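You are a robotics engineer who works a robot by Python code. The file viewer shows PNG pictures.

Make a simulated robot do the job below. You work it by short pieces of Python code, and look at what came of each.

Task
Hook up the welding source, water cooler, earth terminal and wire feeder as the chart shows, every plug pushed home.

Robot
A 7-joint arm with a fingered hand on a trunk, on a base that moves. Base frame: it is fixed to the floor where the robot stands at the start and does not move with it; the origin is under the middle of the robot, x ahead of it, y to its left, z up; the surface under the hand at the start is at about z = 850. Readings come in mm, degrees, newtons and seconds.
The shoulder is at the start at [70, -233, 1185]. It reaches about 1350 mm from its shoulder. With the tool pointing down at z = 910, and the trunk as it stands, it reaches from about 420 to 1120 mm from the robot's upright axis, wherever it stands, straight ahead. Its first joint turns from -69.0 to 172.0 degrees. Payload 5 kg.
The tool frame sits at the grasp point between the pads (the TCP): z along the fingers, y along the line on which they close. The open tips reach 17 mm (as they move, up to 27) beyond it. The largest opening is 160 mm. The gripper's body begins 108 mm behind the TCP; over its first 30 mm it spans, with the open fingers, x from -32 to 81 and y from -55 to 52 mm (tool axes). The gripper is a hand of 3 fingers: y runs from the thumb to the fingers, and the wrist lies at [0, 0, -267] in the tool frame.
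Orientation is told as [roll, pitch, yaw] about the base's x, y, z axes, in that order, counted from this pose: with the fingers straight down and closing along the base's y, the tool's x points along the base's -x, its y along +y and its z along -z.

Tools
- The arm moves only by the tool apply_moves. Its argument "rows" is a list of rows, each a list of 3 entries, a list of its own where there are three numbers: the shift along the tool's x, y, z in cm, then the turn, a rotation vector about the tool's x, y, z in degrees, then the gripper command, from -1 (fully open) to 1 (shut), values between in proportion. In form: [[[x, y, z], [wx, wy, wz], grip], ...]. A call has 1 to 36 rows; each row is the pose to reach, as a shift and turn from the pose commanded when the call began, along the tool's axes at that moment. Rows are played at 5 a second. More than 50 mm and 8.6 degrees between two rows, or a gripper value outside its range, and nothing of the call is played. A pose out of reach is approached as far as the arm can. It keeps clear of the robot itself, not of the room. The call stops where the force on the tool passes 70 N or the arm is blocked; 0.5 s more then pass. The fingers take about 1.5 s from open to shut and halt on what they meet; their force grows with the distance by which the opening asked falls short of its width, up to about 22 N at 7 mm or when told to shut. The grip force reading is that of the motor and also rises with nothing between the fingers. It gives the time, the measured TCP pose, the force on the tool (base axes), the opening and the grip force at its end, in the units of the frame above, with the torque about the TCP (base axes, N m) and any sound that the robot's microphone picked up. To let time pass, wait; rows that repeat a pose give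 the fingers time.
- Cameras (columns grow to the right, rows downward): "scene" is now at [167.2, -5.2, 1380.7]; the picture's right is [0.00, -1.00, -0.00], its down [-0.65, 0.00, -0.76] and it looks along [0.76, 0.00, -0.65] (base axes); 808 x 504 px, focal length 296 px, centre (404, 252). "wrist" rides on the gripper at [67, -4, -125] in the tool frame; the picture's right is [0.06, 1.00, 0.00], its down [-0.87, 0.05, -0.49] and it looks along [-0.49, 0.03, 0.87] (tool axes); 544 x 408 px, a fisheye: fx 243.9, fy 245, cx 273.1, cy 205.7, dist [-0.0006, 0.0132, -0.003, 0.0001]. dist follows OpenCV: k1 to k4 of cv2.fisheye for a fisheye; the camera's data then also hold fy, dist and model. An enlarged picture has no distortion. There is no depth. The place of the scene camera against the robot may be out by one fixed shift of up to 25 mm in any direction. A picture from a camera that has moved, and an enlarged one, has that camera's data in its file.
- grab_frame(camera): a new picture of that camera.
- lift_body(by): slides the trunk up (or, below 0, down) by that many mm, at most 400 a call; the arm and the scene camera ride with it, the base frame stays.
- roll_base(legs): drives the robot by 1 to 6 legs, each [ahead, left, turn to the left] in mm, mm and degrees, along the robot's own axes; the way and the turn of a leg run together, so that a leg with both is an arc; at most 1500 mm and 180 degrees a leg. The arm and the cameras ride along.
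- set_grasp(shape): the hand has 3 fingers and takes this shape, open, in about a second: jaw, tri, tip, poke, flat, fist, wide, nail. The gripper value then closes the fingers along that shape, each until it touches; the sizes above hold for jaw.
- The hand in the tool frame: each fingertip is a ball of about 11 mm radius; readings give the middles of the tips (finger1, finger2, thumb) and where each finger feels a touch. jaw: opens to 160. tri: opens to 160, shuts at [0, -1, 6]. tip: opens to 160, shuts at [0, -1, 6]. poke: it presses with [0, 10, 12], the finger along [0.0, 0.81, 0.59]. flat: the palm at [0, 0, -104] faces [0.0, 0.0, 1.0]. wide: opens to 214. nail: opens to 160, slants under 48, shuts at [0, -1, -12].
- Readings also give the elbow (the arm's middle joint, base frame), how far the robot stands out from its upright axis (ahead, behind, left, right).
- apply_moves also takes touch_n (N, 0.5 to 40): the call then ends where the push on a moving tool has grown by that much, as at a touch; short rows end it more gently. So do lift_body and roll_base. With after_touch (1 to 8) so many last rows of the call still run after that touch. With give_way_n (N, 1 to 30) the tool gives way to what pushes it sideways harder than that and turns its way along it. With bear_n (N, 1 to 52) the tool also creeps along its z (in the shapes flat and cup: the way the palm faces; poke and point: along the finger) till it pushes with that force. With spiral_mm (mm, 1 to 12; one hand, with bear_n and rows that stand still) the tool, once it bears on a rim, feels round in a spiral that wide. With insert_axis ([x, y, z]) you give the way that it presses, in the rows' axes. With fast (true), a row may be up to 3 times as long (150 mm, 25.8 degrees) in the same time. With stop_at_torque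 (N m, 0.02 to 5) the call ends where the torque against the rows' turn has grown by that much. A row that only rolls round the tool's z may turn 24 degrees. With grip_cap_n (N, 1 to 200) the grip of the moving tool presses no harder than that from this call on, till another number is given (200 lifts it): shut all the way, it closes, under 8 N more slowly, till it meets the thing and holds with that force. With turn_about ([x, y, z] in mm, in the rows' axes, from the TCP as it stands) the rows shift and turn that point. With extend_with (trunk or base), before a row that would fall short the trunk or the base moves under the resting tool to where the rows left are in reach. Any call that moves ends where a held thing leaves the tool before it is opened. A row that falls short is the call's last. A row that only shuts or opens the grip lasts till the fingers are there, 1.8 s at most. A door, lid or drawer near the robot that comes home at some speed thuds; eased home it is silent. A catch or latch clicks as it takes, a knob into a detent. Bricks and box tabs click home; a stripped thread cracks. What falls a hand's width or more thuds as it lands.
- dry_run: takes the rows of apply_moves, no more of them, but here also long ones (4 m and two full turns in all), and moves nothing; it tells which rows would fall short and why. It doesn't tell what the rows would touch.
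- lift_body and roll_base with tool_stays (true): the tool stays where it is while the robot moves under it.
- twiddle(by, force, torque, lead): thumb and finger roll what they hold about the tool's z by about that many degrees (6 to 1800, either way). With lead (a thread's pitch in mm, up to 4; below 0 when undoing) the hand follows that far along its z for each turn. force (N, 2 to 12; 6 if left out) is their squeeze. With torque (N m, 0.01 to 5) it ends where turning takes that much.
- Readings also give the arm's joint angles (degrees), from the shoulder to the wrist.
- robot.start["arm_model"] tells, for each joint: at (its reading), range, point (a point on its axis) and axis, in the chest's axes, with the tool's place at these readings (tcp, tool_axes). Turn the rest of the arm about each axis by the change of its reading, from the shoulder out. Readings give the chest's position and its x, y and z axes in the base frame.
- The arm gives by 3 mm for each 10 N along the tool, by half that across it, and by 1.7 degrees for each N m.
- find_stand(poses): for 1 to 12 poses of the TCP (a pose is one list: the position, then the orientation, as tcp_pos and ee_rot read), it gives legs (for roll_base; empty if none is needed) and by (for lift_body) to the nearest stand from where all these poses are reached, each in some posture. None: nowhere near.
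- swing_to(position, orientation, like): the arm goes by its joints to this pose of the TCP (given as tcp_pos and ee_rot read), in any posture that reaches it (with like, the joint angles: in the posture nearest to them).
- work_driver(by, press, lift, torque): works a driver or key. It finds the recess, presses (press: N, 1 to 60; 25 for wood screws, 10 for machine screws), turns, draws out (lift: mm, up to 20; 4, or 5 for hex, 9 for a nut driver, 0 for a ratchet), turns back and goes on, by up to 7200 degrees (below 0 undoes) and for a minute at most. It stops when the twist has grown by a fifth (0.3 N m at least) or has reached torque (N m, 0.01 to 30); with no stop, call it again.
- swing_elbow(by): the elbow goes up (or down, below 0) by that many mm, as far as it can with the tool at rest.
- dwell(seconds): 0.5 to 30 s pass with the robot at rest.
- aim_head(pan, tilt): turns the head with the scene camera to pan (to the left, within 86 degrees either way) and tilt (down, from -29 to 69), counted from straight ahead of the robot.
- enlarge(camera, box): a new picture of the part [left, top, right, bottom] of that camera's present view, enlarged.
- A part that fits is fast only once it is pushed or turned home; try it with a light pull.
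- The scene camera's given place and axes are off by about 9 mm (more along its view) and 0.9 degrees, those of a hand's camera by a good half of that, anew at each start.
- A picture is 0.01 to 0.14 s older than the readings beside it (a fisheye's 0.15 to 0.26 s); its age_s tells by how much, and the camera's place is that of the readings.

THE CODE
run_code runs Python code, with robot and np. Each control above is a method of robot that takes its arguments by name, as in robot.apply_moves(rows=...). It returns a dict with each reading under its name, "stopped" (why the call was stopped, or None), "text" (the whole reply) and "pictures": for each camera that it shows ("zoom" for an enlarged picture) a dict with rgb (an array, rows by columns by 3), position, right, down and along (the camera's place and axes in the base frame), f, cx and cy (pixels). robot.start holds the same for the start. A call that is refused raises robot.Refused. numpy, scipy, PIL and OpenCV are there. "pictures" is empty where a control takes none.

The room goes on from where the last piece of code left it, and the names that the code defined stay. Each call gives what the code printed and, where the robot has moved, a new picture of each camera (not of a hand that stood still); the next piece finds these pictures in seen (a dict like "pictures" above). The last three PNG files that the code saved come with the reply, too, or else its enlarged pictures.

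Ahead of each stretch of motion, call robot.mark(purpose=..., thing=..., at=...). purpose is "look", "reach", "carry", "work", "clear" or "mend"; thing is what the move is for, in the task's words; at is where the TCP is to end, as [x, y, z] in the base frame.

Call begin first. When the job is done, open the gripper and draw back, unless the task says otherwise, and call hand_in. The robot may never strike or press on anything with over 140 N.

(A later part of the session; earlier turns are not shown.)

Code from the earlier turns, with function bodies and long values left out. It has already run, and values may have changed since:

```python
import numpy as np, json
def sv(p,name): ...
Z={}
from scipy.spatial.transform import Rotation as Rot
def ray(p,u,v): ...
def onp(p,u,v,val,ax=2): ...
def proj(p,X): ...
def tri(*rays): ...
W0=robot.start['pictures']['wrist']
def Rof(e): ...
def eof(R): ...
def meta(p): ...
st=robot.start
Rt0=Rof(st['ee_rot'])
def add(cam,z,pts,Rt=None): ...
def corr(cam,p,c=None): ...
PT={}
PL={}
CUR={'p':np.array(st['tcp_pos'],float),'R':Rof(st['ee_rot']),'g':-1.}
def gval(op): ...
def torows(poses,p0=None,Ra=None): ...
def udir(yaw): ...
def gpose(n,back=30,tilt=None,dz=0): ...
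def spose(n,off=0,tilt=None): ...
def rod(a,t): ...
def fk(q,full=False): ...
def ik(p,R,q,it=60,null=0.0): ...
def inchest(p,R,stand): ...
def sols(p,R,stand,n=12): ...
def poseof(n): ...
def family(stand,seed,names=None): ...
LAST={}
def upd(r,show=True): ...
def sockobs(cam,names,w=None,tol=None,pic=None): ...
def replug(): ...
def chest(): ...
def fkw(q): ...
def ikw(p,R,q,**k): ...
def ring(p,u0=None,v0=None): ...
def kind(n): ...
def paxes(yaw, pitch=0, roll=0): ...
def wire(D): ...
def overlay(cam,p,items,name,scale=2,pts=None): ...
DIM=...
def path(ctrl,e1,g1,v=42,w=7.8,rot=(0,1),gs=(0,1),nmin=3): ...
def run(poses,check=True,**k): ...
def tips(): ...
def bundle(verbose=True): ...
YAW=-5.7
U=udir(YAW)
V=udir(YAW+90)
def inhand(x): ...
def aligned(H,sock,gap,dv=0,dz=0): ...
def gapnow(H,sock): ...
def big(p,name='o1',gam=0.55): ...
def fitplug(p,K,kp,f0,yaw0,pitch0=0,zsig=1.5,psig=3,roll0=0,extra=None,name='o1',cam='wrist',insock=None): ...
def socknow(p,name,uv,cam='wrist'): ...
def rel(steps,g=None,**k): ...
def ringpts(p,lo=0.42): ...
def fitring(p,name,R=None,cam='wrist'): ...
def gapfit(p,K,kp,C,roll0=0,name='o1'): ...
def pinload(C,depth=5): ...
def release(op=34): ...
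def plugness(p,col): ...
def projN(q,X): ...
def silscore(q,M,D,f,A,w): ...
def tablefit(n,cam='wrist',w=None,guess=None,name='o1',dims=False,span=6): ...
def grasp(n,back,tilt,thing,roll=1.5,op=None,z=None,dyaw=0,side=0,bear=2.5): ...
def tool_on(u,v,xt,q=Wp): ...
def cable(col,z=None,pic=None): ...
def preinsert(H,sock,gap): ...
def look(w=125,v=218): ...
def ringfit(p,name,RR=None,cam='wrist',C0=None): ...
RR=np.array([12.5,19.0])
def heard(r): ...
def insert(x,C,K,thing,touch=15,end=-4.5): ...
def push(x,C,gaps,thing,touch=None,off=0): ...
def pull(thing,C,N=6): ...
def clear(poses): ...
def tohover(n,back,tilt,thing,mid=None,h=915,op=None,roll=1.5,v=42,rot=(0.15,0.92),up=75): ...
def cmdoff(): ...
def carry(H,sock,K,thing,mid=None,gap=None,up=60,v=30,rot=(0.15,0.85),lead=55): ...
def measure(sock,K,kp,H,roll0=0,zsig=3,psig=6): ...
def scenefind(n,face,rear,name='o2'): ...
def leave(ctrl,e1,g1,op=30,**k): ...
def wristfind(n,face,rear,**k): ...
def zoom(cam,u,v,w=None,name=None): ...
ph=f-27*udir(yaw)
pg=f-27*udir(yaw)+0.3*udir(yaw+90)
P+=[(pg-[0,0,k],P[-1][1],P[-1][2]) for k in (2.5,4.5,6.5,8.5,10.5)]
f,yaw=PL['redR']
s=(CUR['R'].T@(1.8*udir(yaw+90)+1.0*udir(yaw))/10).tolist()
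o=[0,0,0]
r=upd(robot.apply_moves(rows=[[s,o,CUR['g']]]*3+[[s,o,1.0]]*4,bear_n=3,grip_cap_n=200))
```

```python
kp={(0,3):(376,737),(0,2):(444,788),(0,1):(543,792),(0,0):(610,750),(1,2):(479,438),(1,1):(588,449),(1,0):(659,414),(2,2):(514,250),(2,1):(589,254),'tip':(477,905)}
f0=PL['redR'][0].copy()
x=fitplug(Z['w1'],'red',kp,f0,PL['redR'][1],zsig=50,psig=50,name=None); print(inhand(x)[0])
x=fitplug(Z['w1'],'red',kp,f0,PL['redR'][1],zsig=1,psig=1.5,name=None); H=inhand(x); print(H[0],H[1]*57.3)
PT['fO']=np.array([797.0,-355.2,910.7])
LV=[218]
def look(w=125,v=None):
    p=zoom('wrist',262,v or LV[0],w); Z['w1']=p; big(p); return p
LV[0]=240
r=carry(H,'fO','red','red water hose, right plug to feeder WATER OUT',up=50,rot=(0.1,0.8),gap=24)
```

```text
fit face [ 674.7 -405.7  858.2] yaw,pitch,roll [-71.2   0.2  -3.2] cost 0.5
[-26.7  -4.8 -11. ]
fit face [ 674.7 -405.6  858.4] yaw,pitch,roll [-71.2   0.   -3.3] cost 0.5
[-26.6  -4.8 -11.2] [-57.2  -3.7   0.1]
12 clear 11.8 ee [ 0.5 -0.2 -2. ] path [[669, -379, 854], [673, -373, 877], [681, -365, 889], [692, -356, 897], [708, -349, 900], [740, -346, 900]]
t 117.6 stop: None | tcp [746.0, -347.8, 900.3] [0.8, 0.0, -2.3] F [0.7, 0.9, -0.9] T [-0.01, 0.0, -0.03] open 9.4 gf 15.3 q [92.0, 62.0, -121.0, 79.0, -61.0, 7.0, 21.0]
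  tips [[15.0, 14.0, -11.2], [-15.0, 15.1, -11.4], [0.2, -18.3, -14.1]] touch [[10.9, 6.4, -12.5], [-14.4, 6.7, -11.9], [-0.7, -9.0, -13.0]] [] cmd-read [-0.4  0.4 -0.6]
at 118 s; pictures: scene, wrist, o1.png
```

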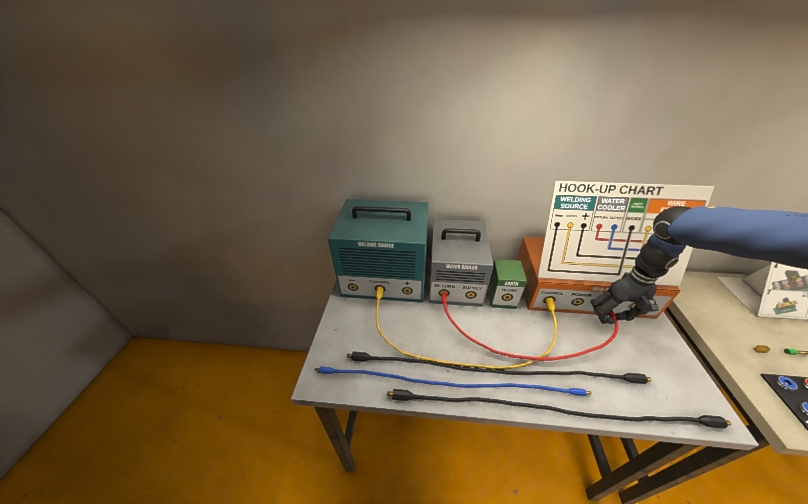

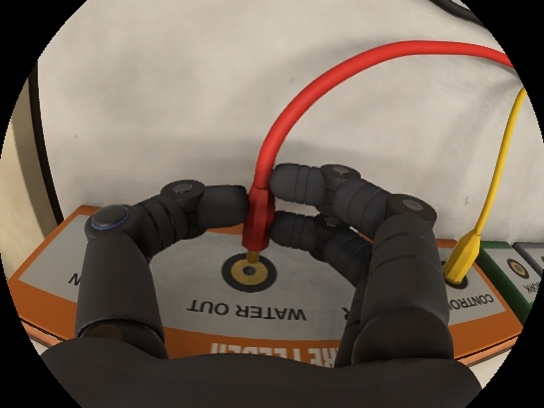

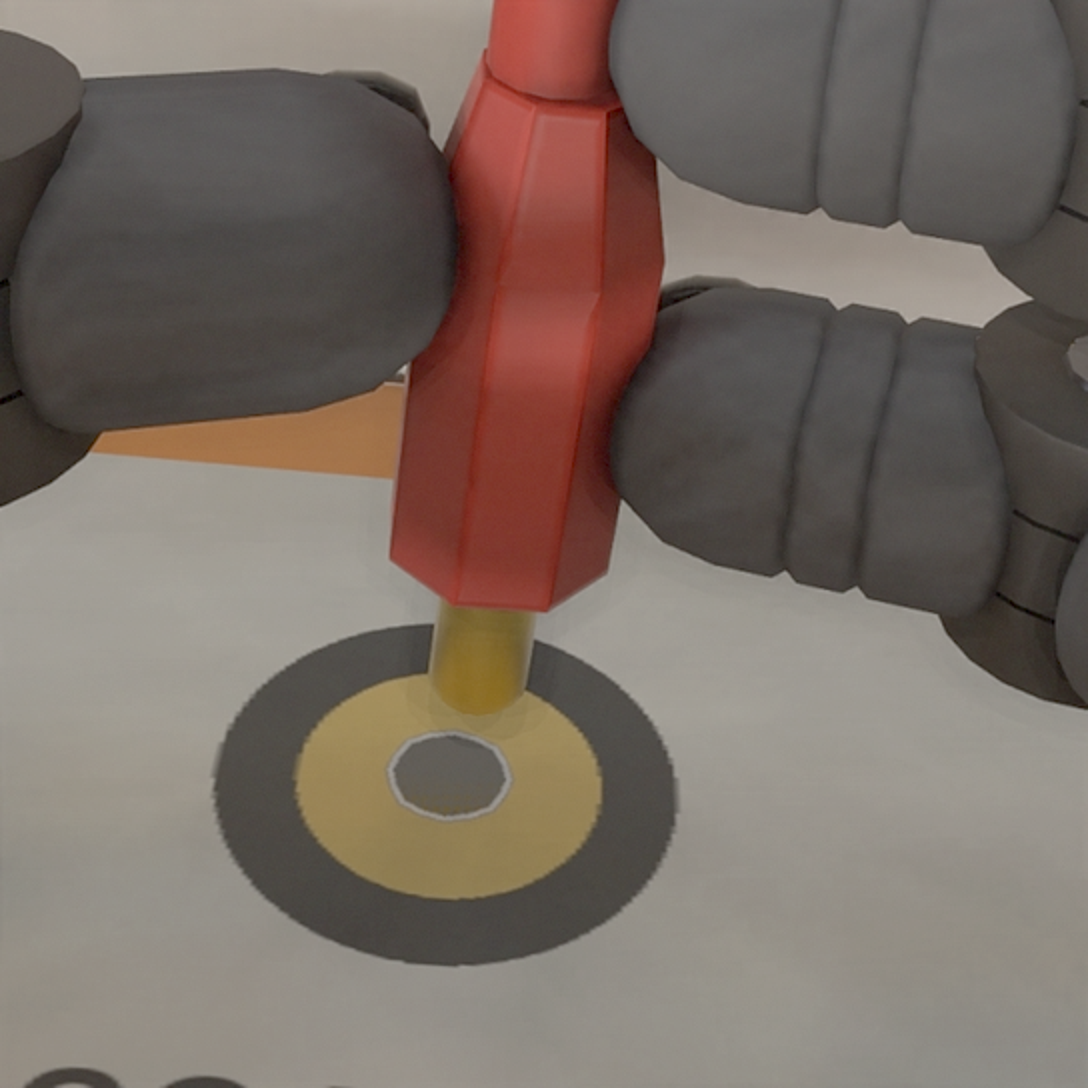

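```python
kp={(0,3):(390,557),(0,2):(454,605),(0,1):(548,611),(0,0):(608,572),(1,2):(498,290),(1,1):(598,295),(1,0):(664,262),(2,2):(537,106),(2,1):(608,110),'tip':(479,715)}
x,C=measure('fO','red',kp,H)
```

```text
fO ring [ 797.4 -354.5  910.4] radii [12.5, 19.0] n 80 83 vs map (ahead,left,up) [ 0.3  0.8 -0.3]
fit face [ 772.9 -350.   909.4] yaw,pitch,roll [-7.5 -1.7 -4.1] cost 1.8
in hand [-27.   -1.   -9.1] [-57.   -5.2   1.6] was [-26.6  -4.8 -11.2] [-57.2  -3.7   0.1]
tip to socket: ahead 8.8 left -1.5 up 1.5
at 118 s; pictures: o1.png
```

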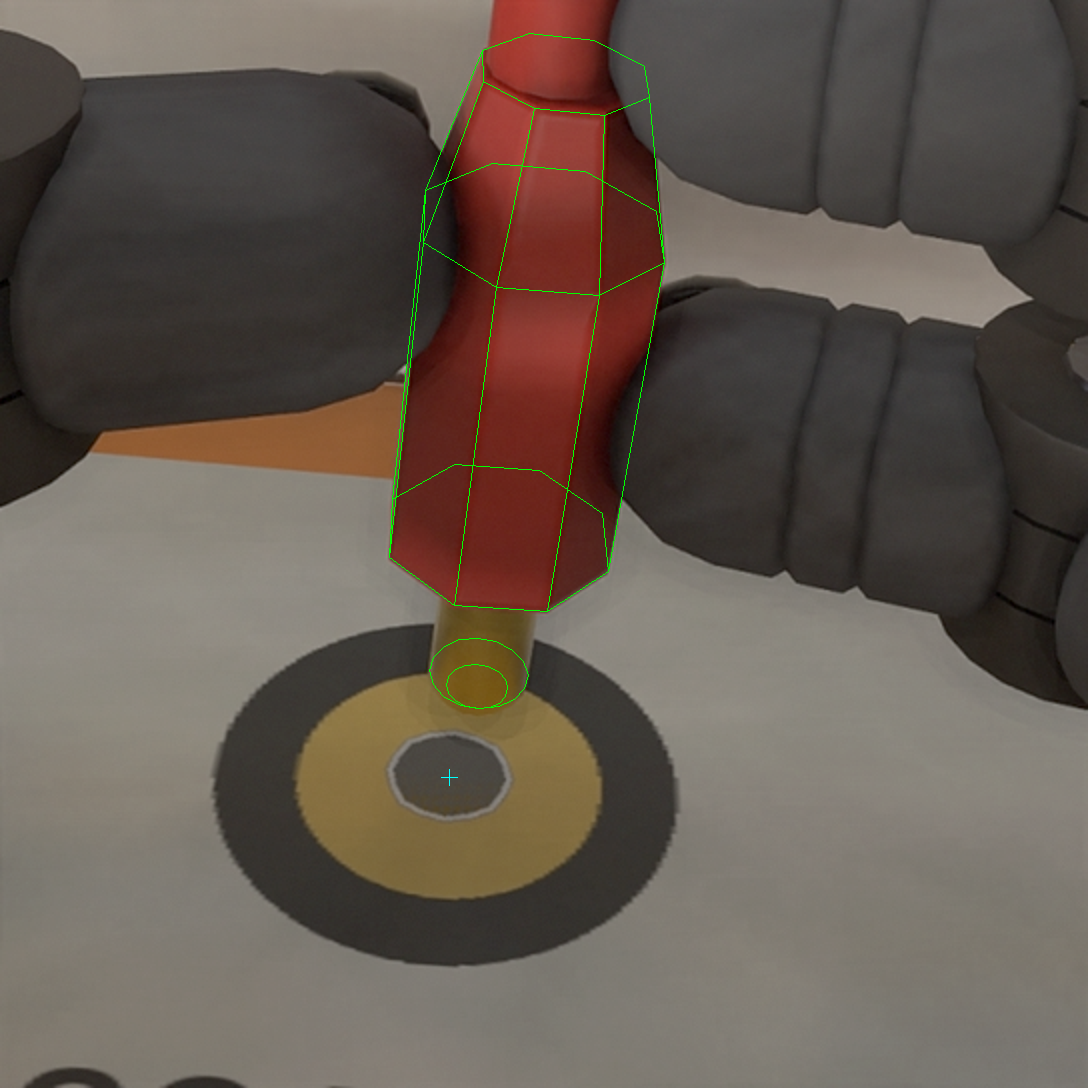

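```python
Ac=np.array([W0['right'],W0['down'],W0['along']]).T
CAMR=Rt0.T@Ac; CAMP=Rt0.T@(W0['position']-np.array(st['tcp_pos'])); print(CAMP)
def sync(p):
    A=np.array([p['right'],p['down'],p['along']]).T; R=Rot.from_matrix(A@CAMR.T).as_matrix(); t=p['position']-R@CAMP
    print('  picture pose minus reading',t-CUR['p'],eof(R)-eof(CUR['R'])); CUR['p']=t; CUR['R']=R
sync(Z['w1'])
r=push(x,C,[22,20,18,16,13.5,11,8.5,6,3.5,1,-1.5,-4,-4.5,-4.5,-4.5],'red water hose, right plug into feeder WATER OUT',touch=18)
look()
```

```text
[  66.5   -3.6 -125.3]
  picture pose minus reading [-0.6  1.  -1.1] [ 0.   0.  -0.1]
t 120.8 stop: stopped in row 14: the force on the tool changed by as much as was asked; the commanded pose now lies on the row's line, as far along as the tool got | tcp [767.2, -353.9, 898.7] [0.5, -1.9, -0.4] F [-3.7, 2.4, 0.7] T [-0.04, -0.03, 0.04] open 8.5 gf 22.0 q [92.0, 61.0, -120.0, 77.0, -60.0, 7.0, 18.0]
   [] mean None gap by hand 2.8 tips [[15.0, 14.0, -11.2], [-15.0, 15.1, -11.4], [0.1, -17.3, -13.2]]
  axial -3.9 left 2.0 up 0.7 | moment roll -0.01 pitch(down+) 0.04 yaw -0.04
at 121 s; pictures: scene, wrist, o1.png
```

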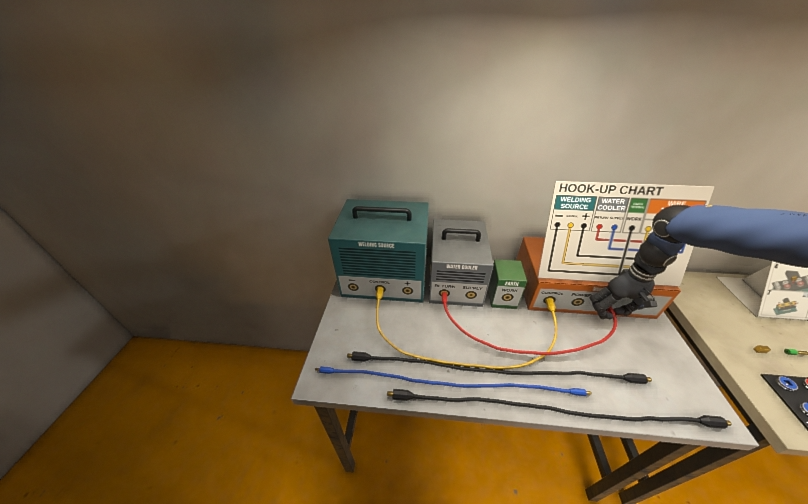

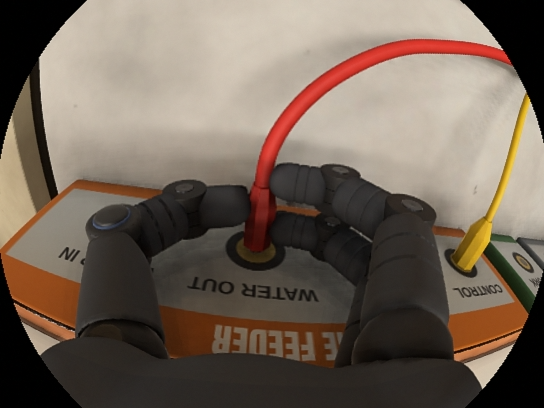

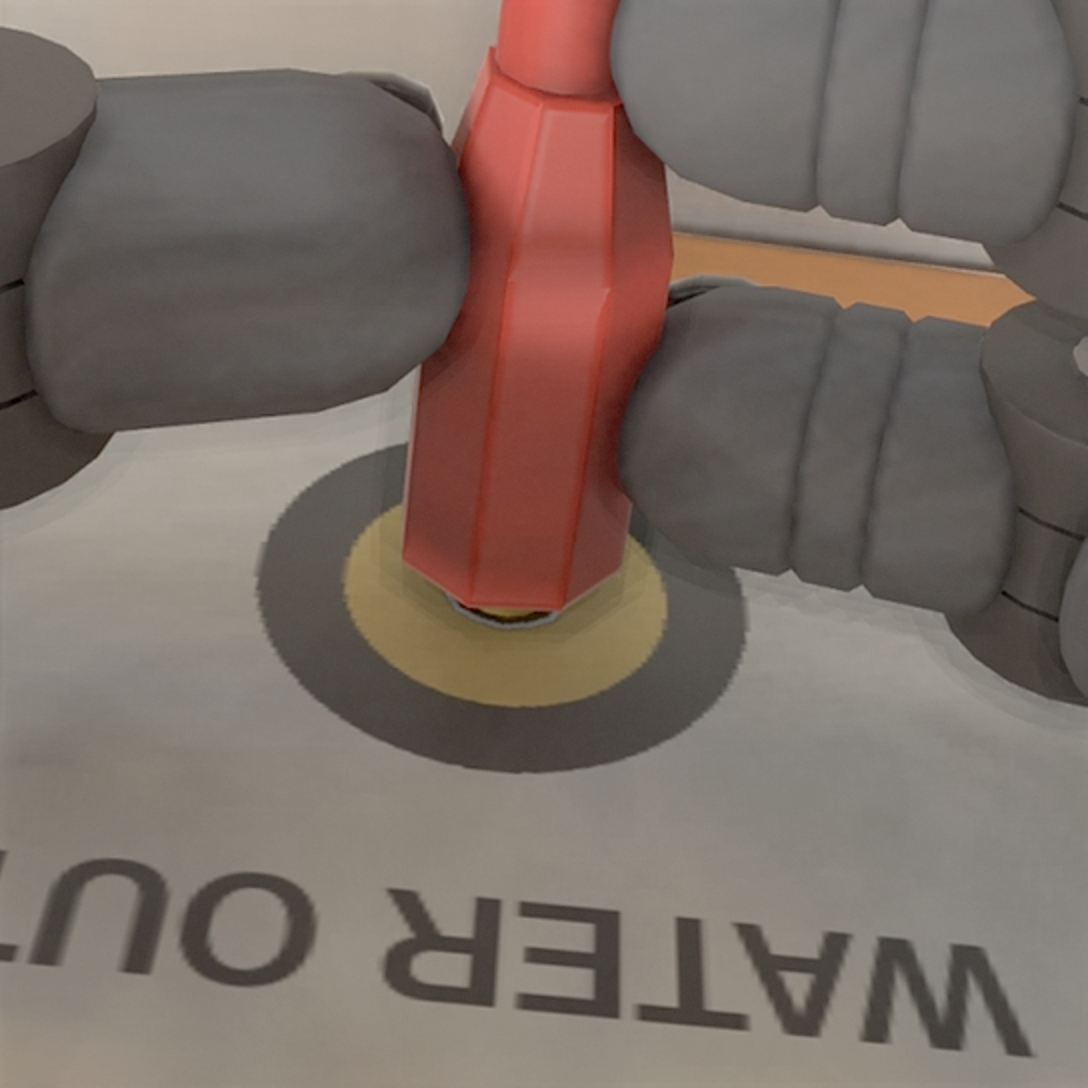

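```python
sync(Z['w1'])
C=ringfit(Z['w1'],'fO',RR,C0=C)
kp={(0,3):(403,560),(0,2):(471,606),(0,1):(563,611),(0,0):(623,570),(1,2):(511,282),(1,1):(610,289),(1,0):(674,256),(2,2):(544,101),(2,1):(615,105)}
xg=gapfit(Z['w1'],'red',kp,C,-4,name=None)
x=fitplug(Z['w1'],'red',kp,C-4*U,YAW,zsig=50,psig=50,name=None); print(inhand(x)[0],inhand(x)[1]*57.3,'TCP to panel',(C-CUR['p'])@U); pinload(C); print(LAST['touch'])
```

```text
picture pose minus reading [-1.4  1.  -1.3] [0.  0.  0.1]
fO ring [ 797.1 -354.3  909.8] radii [12.5, 19.0] n 67 65 vs map (ahead,left,up) [ 0.1  0.9 -0.9]
gap 5.1 yaw -4.6 pitch 0.7 roll -4.9 cost 1.6
fit face [ 793.3 -354.   908.3] yaw,pitch,roll [-4.7  1.7 -5. ] cost 0.7
[-27.9  -0.9 -10.1] [-57.1  -4.4   0.1] TCP to panel 31.360448890317045
  axial -3.9 left 2.0 up 0.7 | moment roll -0.01 pitch(down+) 0.04 yaw -0.04
[[12.2, 6.9, -12.4], [-15.0, 8.2, -12.6], [-0.7, -7.2, -12.6]]
at 121 s; pictures: none, as the robot has not moved
```

```python
def square(C,dyaw,ddown,steps,thing,left=0,up=0):
    Rt=CUR['R']; piv=Rt.T@(C+3*U-CUR['p']); rv=Rt.T@(np.array([0,0,dyaw])+ddown*V); n=len(steps)
    rows=[[(Rt.T@(k*U+a*(left*V+[0,0,up]))/10).tolist(),(rv*a).tolist(),1.0] for k,a in zip(steps,np.minimum(1,(np.arange(n)+1)/2))]
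    robot.mark(purpose='work',thing=thing,at=(CUR['p']+4*U).tolist())
    r=upd(robot.apply_moves(rows=rows,turn_about=piv.tolist())); print('  ',heard(r),r['fingertips'],r.get('touch')); pinload(C); return r
r=square(C,-1.2,1.2,[1,3,5.5,8,10,10,10,10],'red water hose, right plug into feeder WATER OUT',left=0.3,up=0.3)
look()
```

```text
t 122.7 stop: None | tcp [771.5, -353.5, 898.4] [0.5, -0.6, -1.6] F [-17.7, 4.2, 1.9] T [-0.06, -0.22, 0.05] open 8.5 gf 22.1 q [91.0, 60.0, -120.0, 74.0, -61.0, 8.0, 18.0]
   ['heard: snap'] [[15.0, 14.0, -11.2], [-15.0, 15.1, -11.4], [0.1, -17.3, -13.2]] [[11.7, 7.0, -11.9], [-14.5, 7.8, -11.8], [-1.3, -7.4, -12.8]]
  axial -18.0 left 3.2 up 2.9 | moment roll -0.01 pitch(down+) 0.07 yaw -0.08
at 123 s; pictures: scene, wrist, o1.png
```

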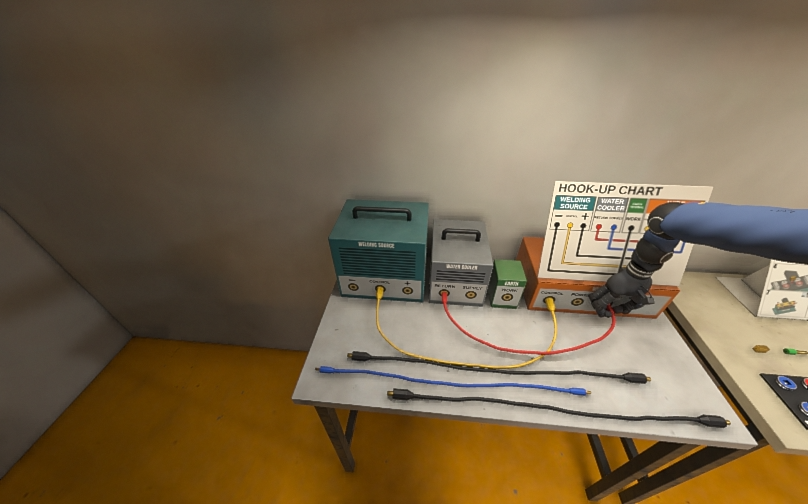

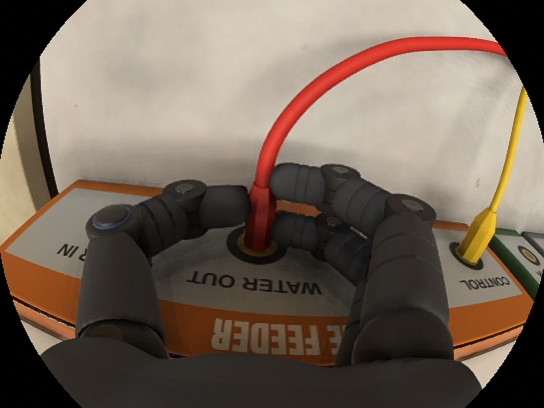

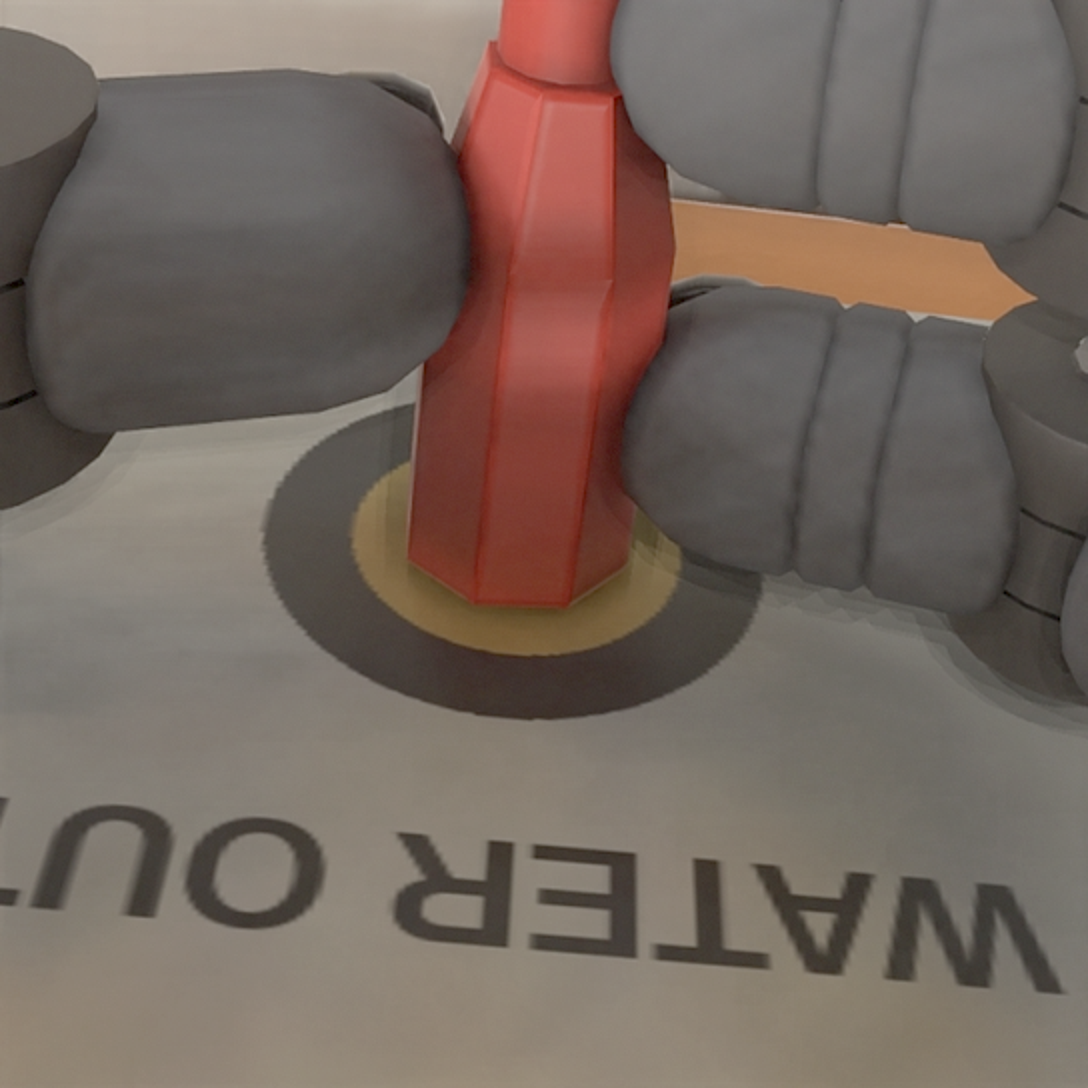

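```python
C=ringfit(Z['w1'],'fO',RR,C0=C)
kp={(0,3):(408,560),(0,2):(475,604),(0,1):(568,606),(0,0):(630,565),(1,2):(512,277),(1,1):(611,281),(1,0):(676,248),(2,2):(542,92),(2,1):(616,97)}
xg=gapfit(Z['w1'],'red',kp,C,-4,name=None)
def pull(thing,C,N=6.5):
    ax=np.array(LAST.get('mean force') or LAST['ft_force'])@U; d=0.39*(N-ax)
    robot.mark(purpose='work',thing=thing+': light pull',at=CUR['p'].tolist())
    r=rel([-k*d*U for k in (0.4,0.8,1,1,1)]); pinload(C); return r
r=pull('red water hose, right plug',C)
look()
zoom('scene',430,365,250,'s1'); zoom('scene',600,370,250,'s2')
```

```text
fO ring [ 797.7 -354.4  910.1] radii [12.5, 19.0] n 55 61 vs map (ahead,left,up) [ 0.7  0.9 -0.6]
gap 0.7 yaw -5.0 pitch -0.1 roll -5.6 cost 1.5
t 123.9 stop: None | tcp [768.8, -352.4, 899.5] [0.5, -0.7, -1.4] F [6.1, 1.2, -0.5] T [0.0, 0.05, 0.0] open 7.9 gf 22.1 q [91.0, 60.0, -120.0, 75.0, -61.0, 8.0, 18.0]
  tips [[15.0, 12.8, -11.5], [-15.0, 15.1, -11.4], [0.1, -17.3, -13.2]] touch [[10.5, 6.6, -11.3], [-14.7, 7.1, -12.1], [-1.3, -7.9, -13.0]] mean [4.5, 0.21, 0.01] []
  axial 4.5 left 0.7 up 0.0 | moment roll 0.00 pitch(down+) 0.00 yaw -0.02
at 124 s; pictures: scene, wrist, o1.png, s1.png, s2.png
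```

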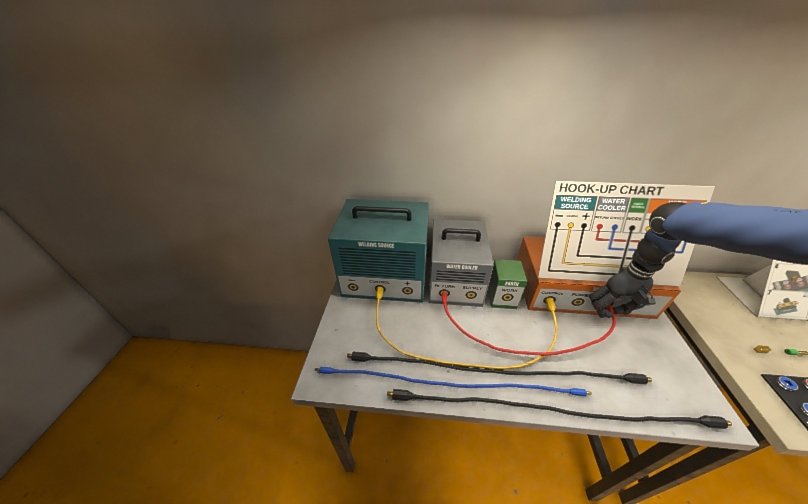

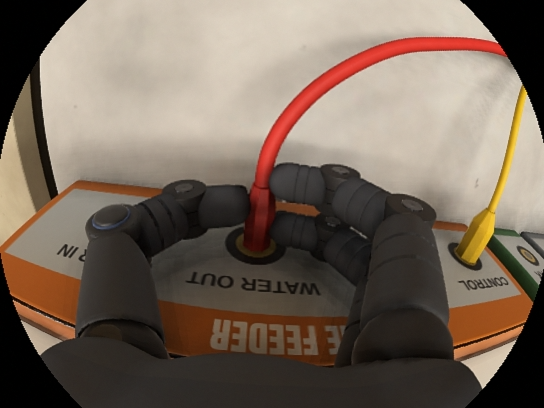

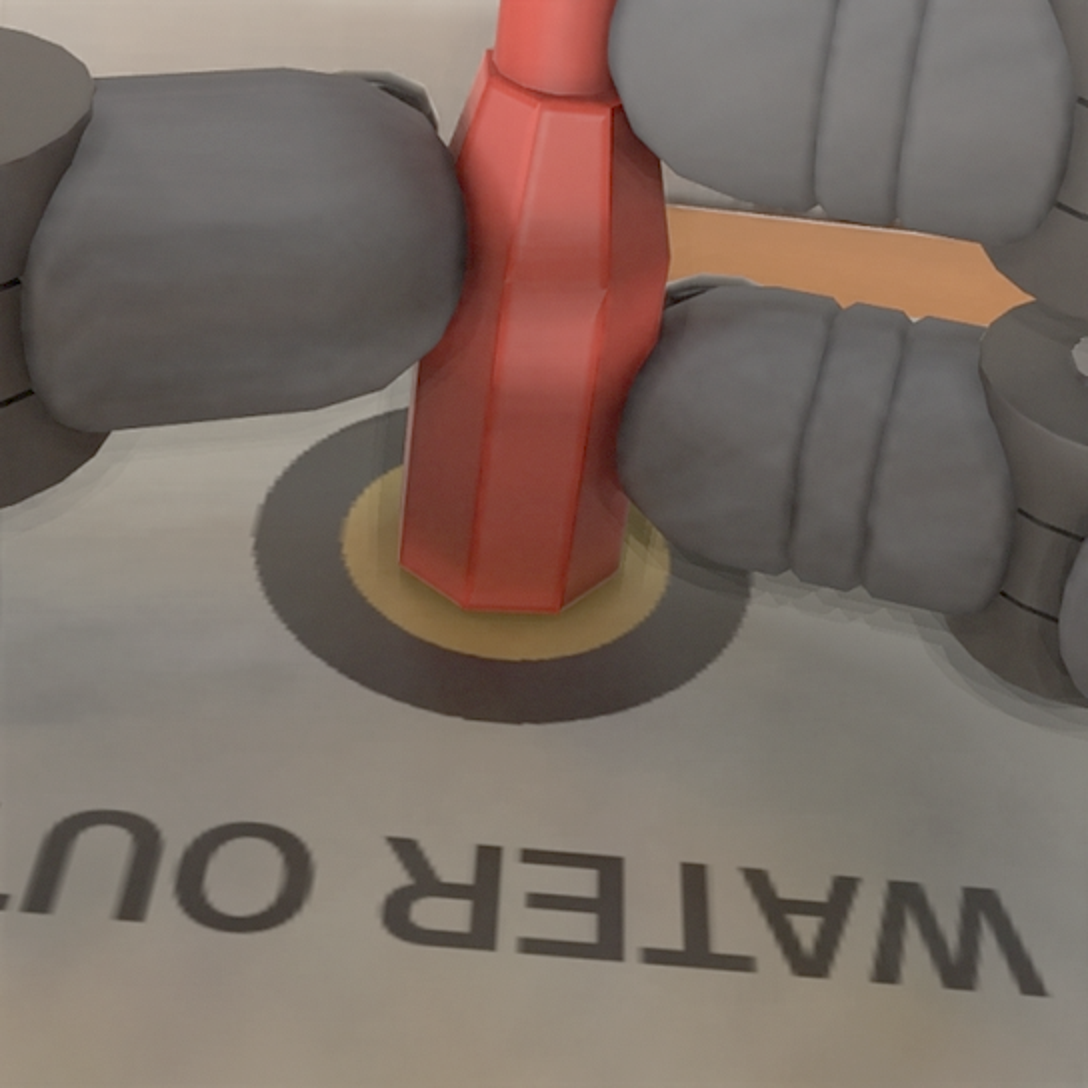

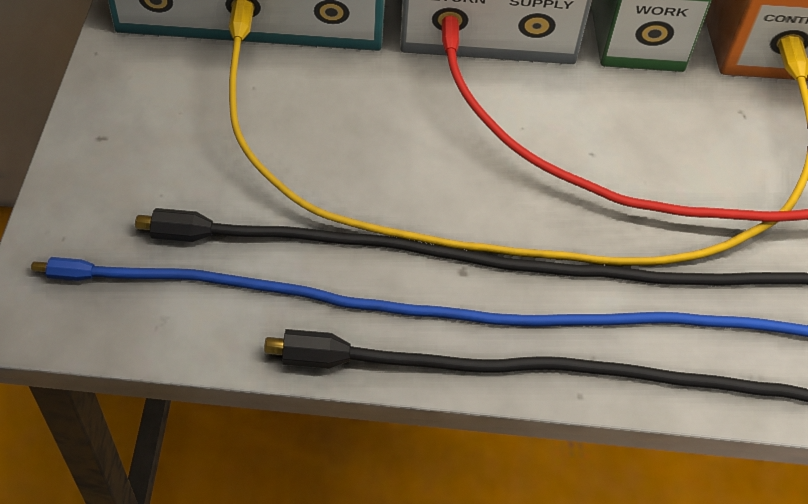

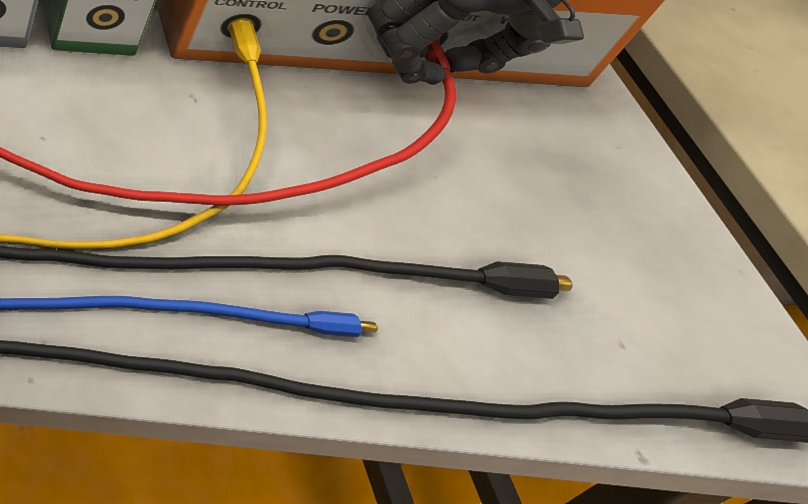

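```python
r=tohover('b1R',32,6,'black power cable, right plug',roll=1,h=897,up=70,op=39)
if r: tablefit('b1R',dims=True,w=130)
```

```text
19 clear 46.8 z [899, 899, 899, 906, 926, 938, 945, 950, 954, 956, 957, 958, 957, 955, 950, 942, 927, 906, 896]
t 128.1 stop: None | tcp [575.8, -328.0, 897.7] [0.9, -5.7, -95.4] F [1.2, 0.4, -0.2] T [-0.03, -0.01, 0.02] open 38.7 gf 0.0 q [89.0, 77.0, -116.0, 104.0, -66.0, -12.0, 122.0]
dims 12.220175063122598 53.686992705133
b1R wrist face [ 572.9 -357.6  862.8] yaw -95.3 moved [2.  2.8 0. ] score 0.81
at 128 s; pictures: scene, wrist, o1.png
```

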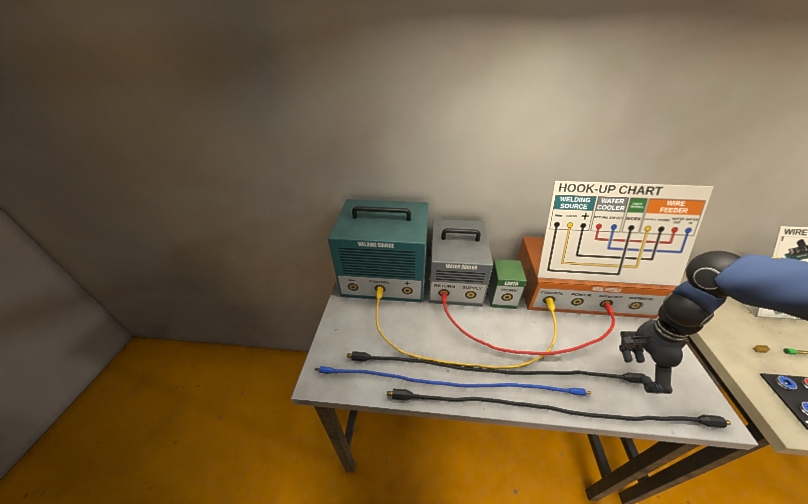

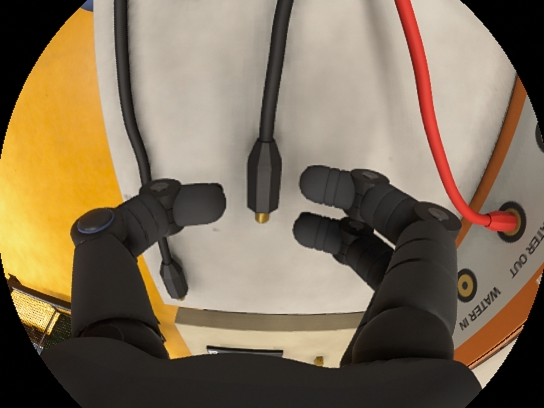

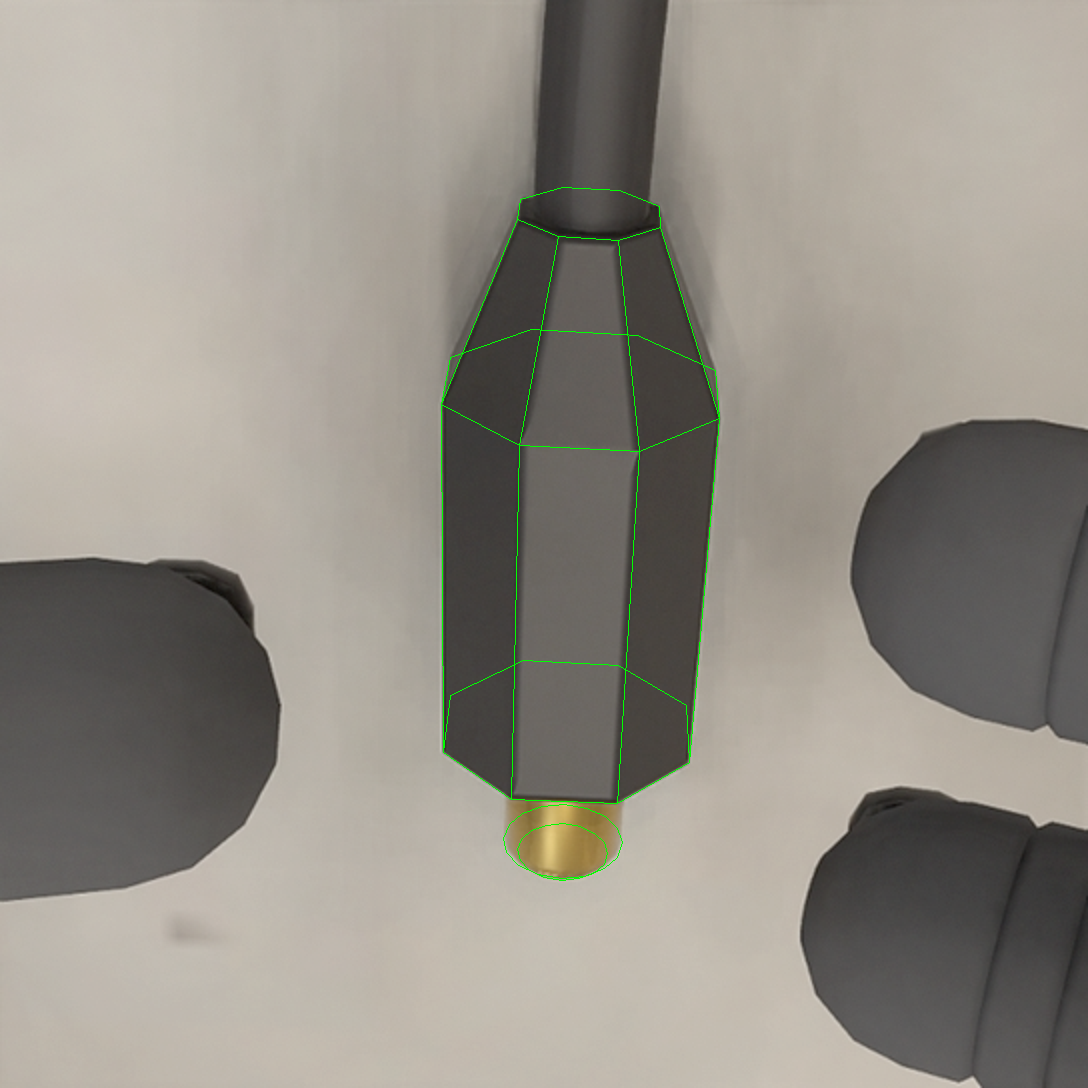

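```python
def grasp(n,back,tilt,thing,roll=1.0,op=None,dyaw=0,bear=3):
    sync(Z['last']); f,yaw=PL[n]; D=DIM[kind(n)]; op=op or 2*D['r']+9
    pg=f-back*udir(yaw)+1.0*udir(yaw+90); pg[2]=849.8+15*np.sin(np.radians(tilt))
    robot.mark(purpose='reach',thing=thing,at=pg.tolist())
    r=run(path([pg+[0,0,15],pg],[roll,-tilt,yaw+dyaw],gval(op),v=16,rot=(0,0.7),gs=(0,0.5)))
    if r is None or r['stopped']: return r
    tablefit(n,span=2.5,w=135,name=None); sync(Z['last']); f,yaw=PL[n]
    a=(f-CUR['p'])@udir(yaw)-back; b=(f-20*udir(yaw)-CUR['p'])@udir(yaw+90)+0.8; print('  left to shift: ahead %.1f side %.1f'%(a,b))
    a,b=np.clip([a,b],-3,3); s=(CUR['R'].T@(a*udir(yaw)+b*udir(yaw+90))/10).tolist(); o=[0,0,0]
    r=upd(robot.apply_moves(rows=[[s,o,CUR['g']]]*3+[[s,o,1.0]]*4,bear_n=bear)); CUR['g']=1.0
    print('  tips',r['fingertips'],'touch',r.get('touch'))
    look(140,222); sync(Z['w1'])
    return r
DIM['blk']=dict(r=12.4,L=54.5,Lp=38.2,rc=6,pin=16,rp=6.4)
r=grasp('b1R',32,6,'black power cable, right plug')
```

```text
picture pose minus reading [-1.9  1.1 -0. ] [-0.2 -0.1 -0. ]
t 129.5 stop: None | tcp [577.1, -327.2, 851.9] [1.3, -6.2, -95.5] F [0.7, 0.0, 0.5] T [-0.03, -0.02, 0.02] open 34.3 gf 0.0 q [87.0, 75.0, -119.0, 102.0, -61.0, -14.0, 121.0]
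b1R wrist face [ 572.4 -358.5  862.7] yaw -95.4 moved [-0.5 -0.9  0. ] score 0.62
  picture pose minus reading [-1.1 -0.1 -2. ] [-0.2  0.1  0.2]
  left to shift: ahead -0.6 side 0.1
t 132.9 stop: None | tcp [578.0, -327.0, 850.6] [1.3, -6.0, -95.5] F [0.6, 0.1, 2.7] T [0.1, -0.02, -0.03] open 16.6 gf 22.5 q [86.0, 75.0, -119.0, 102.0, -60.0, -14.0, 121.0]
  tips [[14.5, 14.0, -13.0], [-15.5, 18.6, -12.4], [0.6, -23.1, -14.2]] touch [[13.8, 6.9, -9.1], [-15.0, 10.2, -13.0], [-0.2, -13.5, -13.8]]
  picture pose minus reading [-1.9  1.7 -1.2] [-0.1  0.   0.1]
at 133 s; pictures: scene, wrist, o1.png
```

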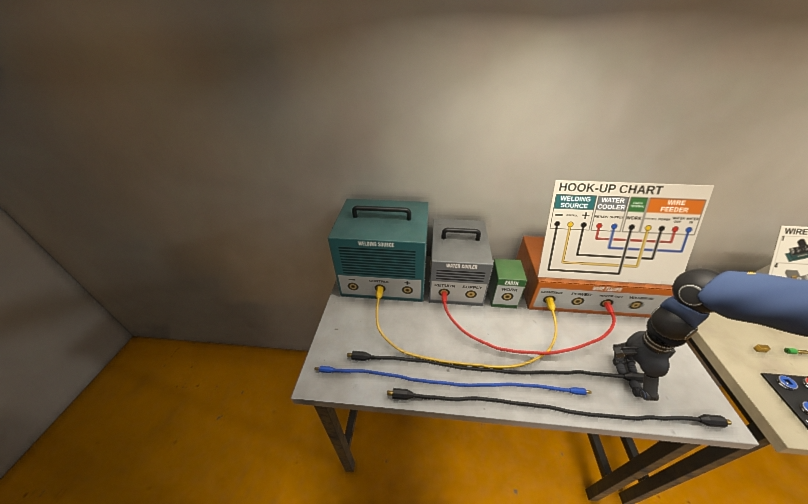

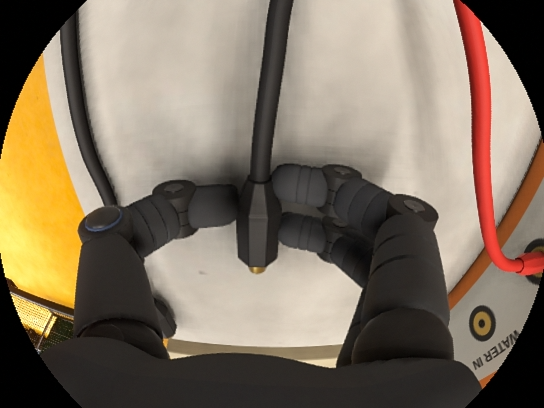

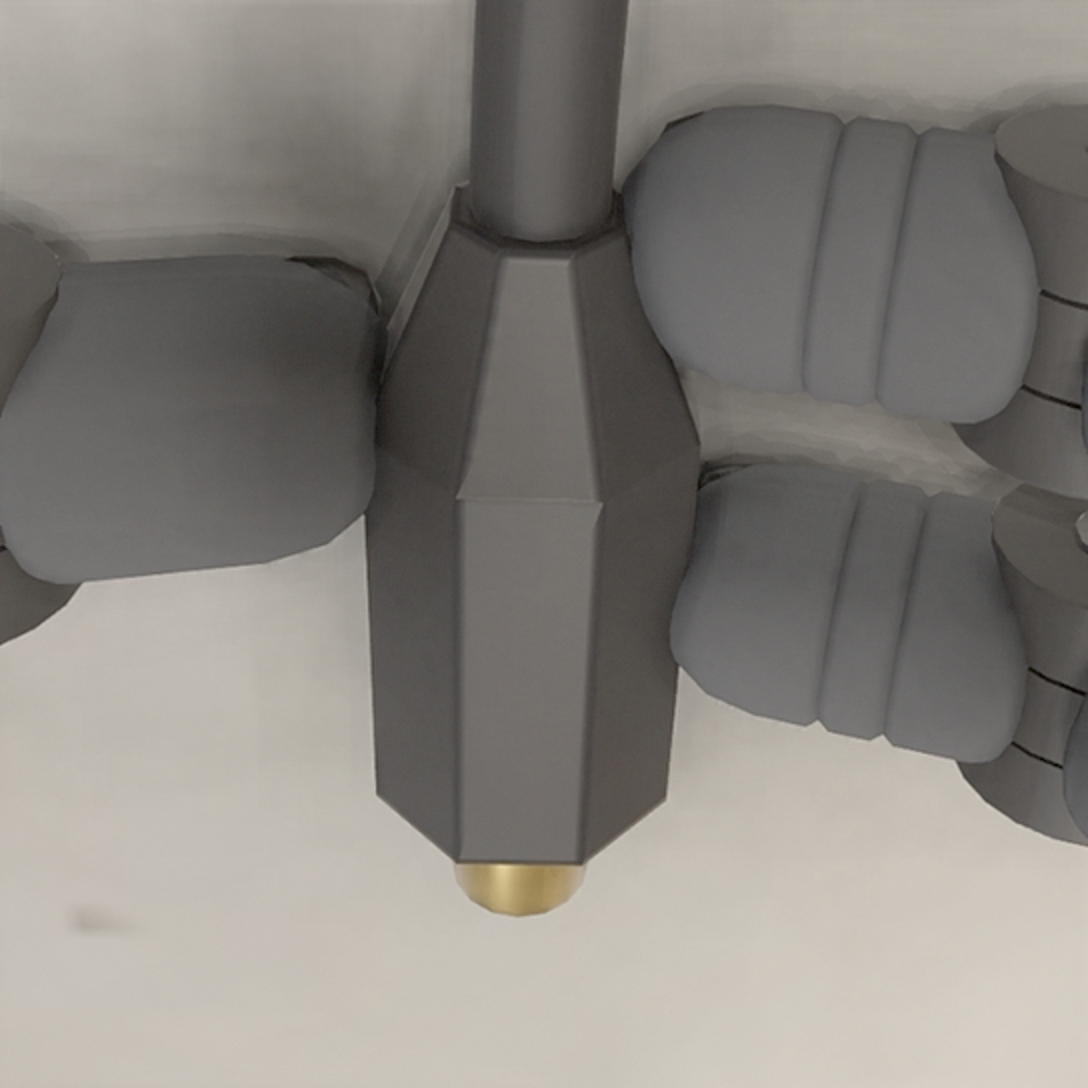

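```python
kp={(0,3):(377,795),(0,2):(457,863),(0,1):(584,863),(0,0):(666,799),(1,2):(457,498),(1,1):(602,502),(1,0):(701,447),(2,2):(501,252),(2,1):(572,254),'tip':(520,917)}
f0=PL['b1R'][0].copy()
x=fitplug(Z['w1'],'blk',kp,f0,PL['b1R'][1],zsig=50,psig=50,name=None); print(inhand(x)[0])
x=fitplug(Z['w1'],'blk',kp,f0,PL['b1R'][1],zsig=1,psig=1.5,name='o2'); H=inhand(x); print(H[0],H[1]*57.3)
PT['fP']=np.array([806.2,-265.3,910.5])
def carry(H,sock,K,thing,mid=None,gap=None,up=60,v=30,rot=(0.15,0.85),lead=55,drop=6):
    pp,ee=preinsert(H,sock,gap or DIM[K]['pin']+9)
    P=path([CUR['p']+[0,0,up]]+(mid or [])+[pp-lead*U+[0,0,drop],pp-0.45*lead*U,pp],ee,1.0,v=v,rot=rot)
    print(len(P),'clear',clear(P),'ee',ee,'path',[p.round().astype(int).tolist() for p,_,_ in P[::2]])
    robot.mark(purpose='carry',thing=thing,at=pp.tolist())
    r=run(P)
    if r: print('  tips',r['fingertips'],'touch',r.get('touch'),heard(r)); look(140,246); sync(Z['w1'])
    return r
r=carry(H,'fP','blk','black power cable, right plug to feeder POWER',mid=[np.array([600,-290,965.]),np.array([700,-262,965.])],up=80,drop=50,lead=35,rot=(0.12,0.8))
```

```text
fit face [ 572.6 -360.1  863. ] yaw,pitch,roll [-95.1   0.2  -0.6] cost 1.0
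[-36.2   0.   -9.9]
fit face [ 572.6 -360.2  862.9] yaw,pitch,roll [-95.1   0.2  -0.6] cost 1.1
[-36.3   0.   -9.8] [-57.    0.2   5.7]
17 clear 31.1 ee [ 1.2 -6.  -6. ] path [[576, -325, 856], [583, -319, 899], [598, -308, 924], [616, -297, 939], [637, -287, 946], [660, -277, 949], [688, -267, 944], [727, -258, 914], [746, -259, 897]]
t 136.7 stop: None | tcp [747.3, -261.6, 896.1] [1.2, -6.0, -6.2] F [-0.2, 0.6, -0.2] T [-0.03, -0.03, -0.23] open 15.0 gf 22.0 q [92.0, 63.0, -120.0, 91.0, -56.0, -2.0, 34.0]
  tips [[15.6, 15.2, -11.5], [-15.5, 18.6, -12.4], [0.0, -22.3, -12.8]] touch [[13.3, 8.4, -10.2], [-15.1, 11.2, -11.3], [-0.2, -12.7, -13.6]] []
  picture pose minus reading [ 0.1  0.1 -0.9] [ 0. -0.  0.]
at 137 s; pictures: scene, wrist, o2.png, o1.png
```

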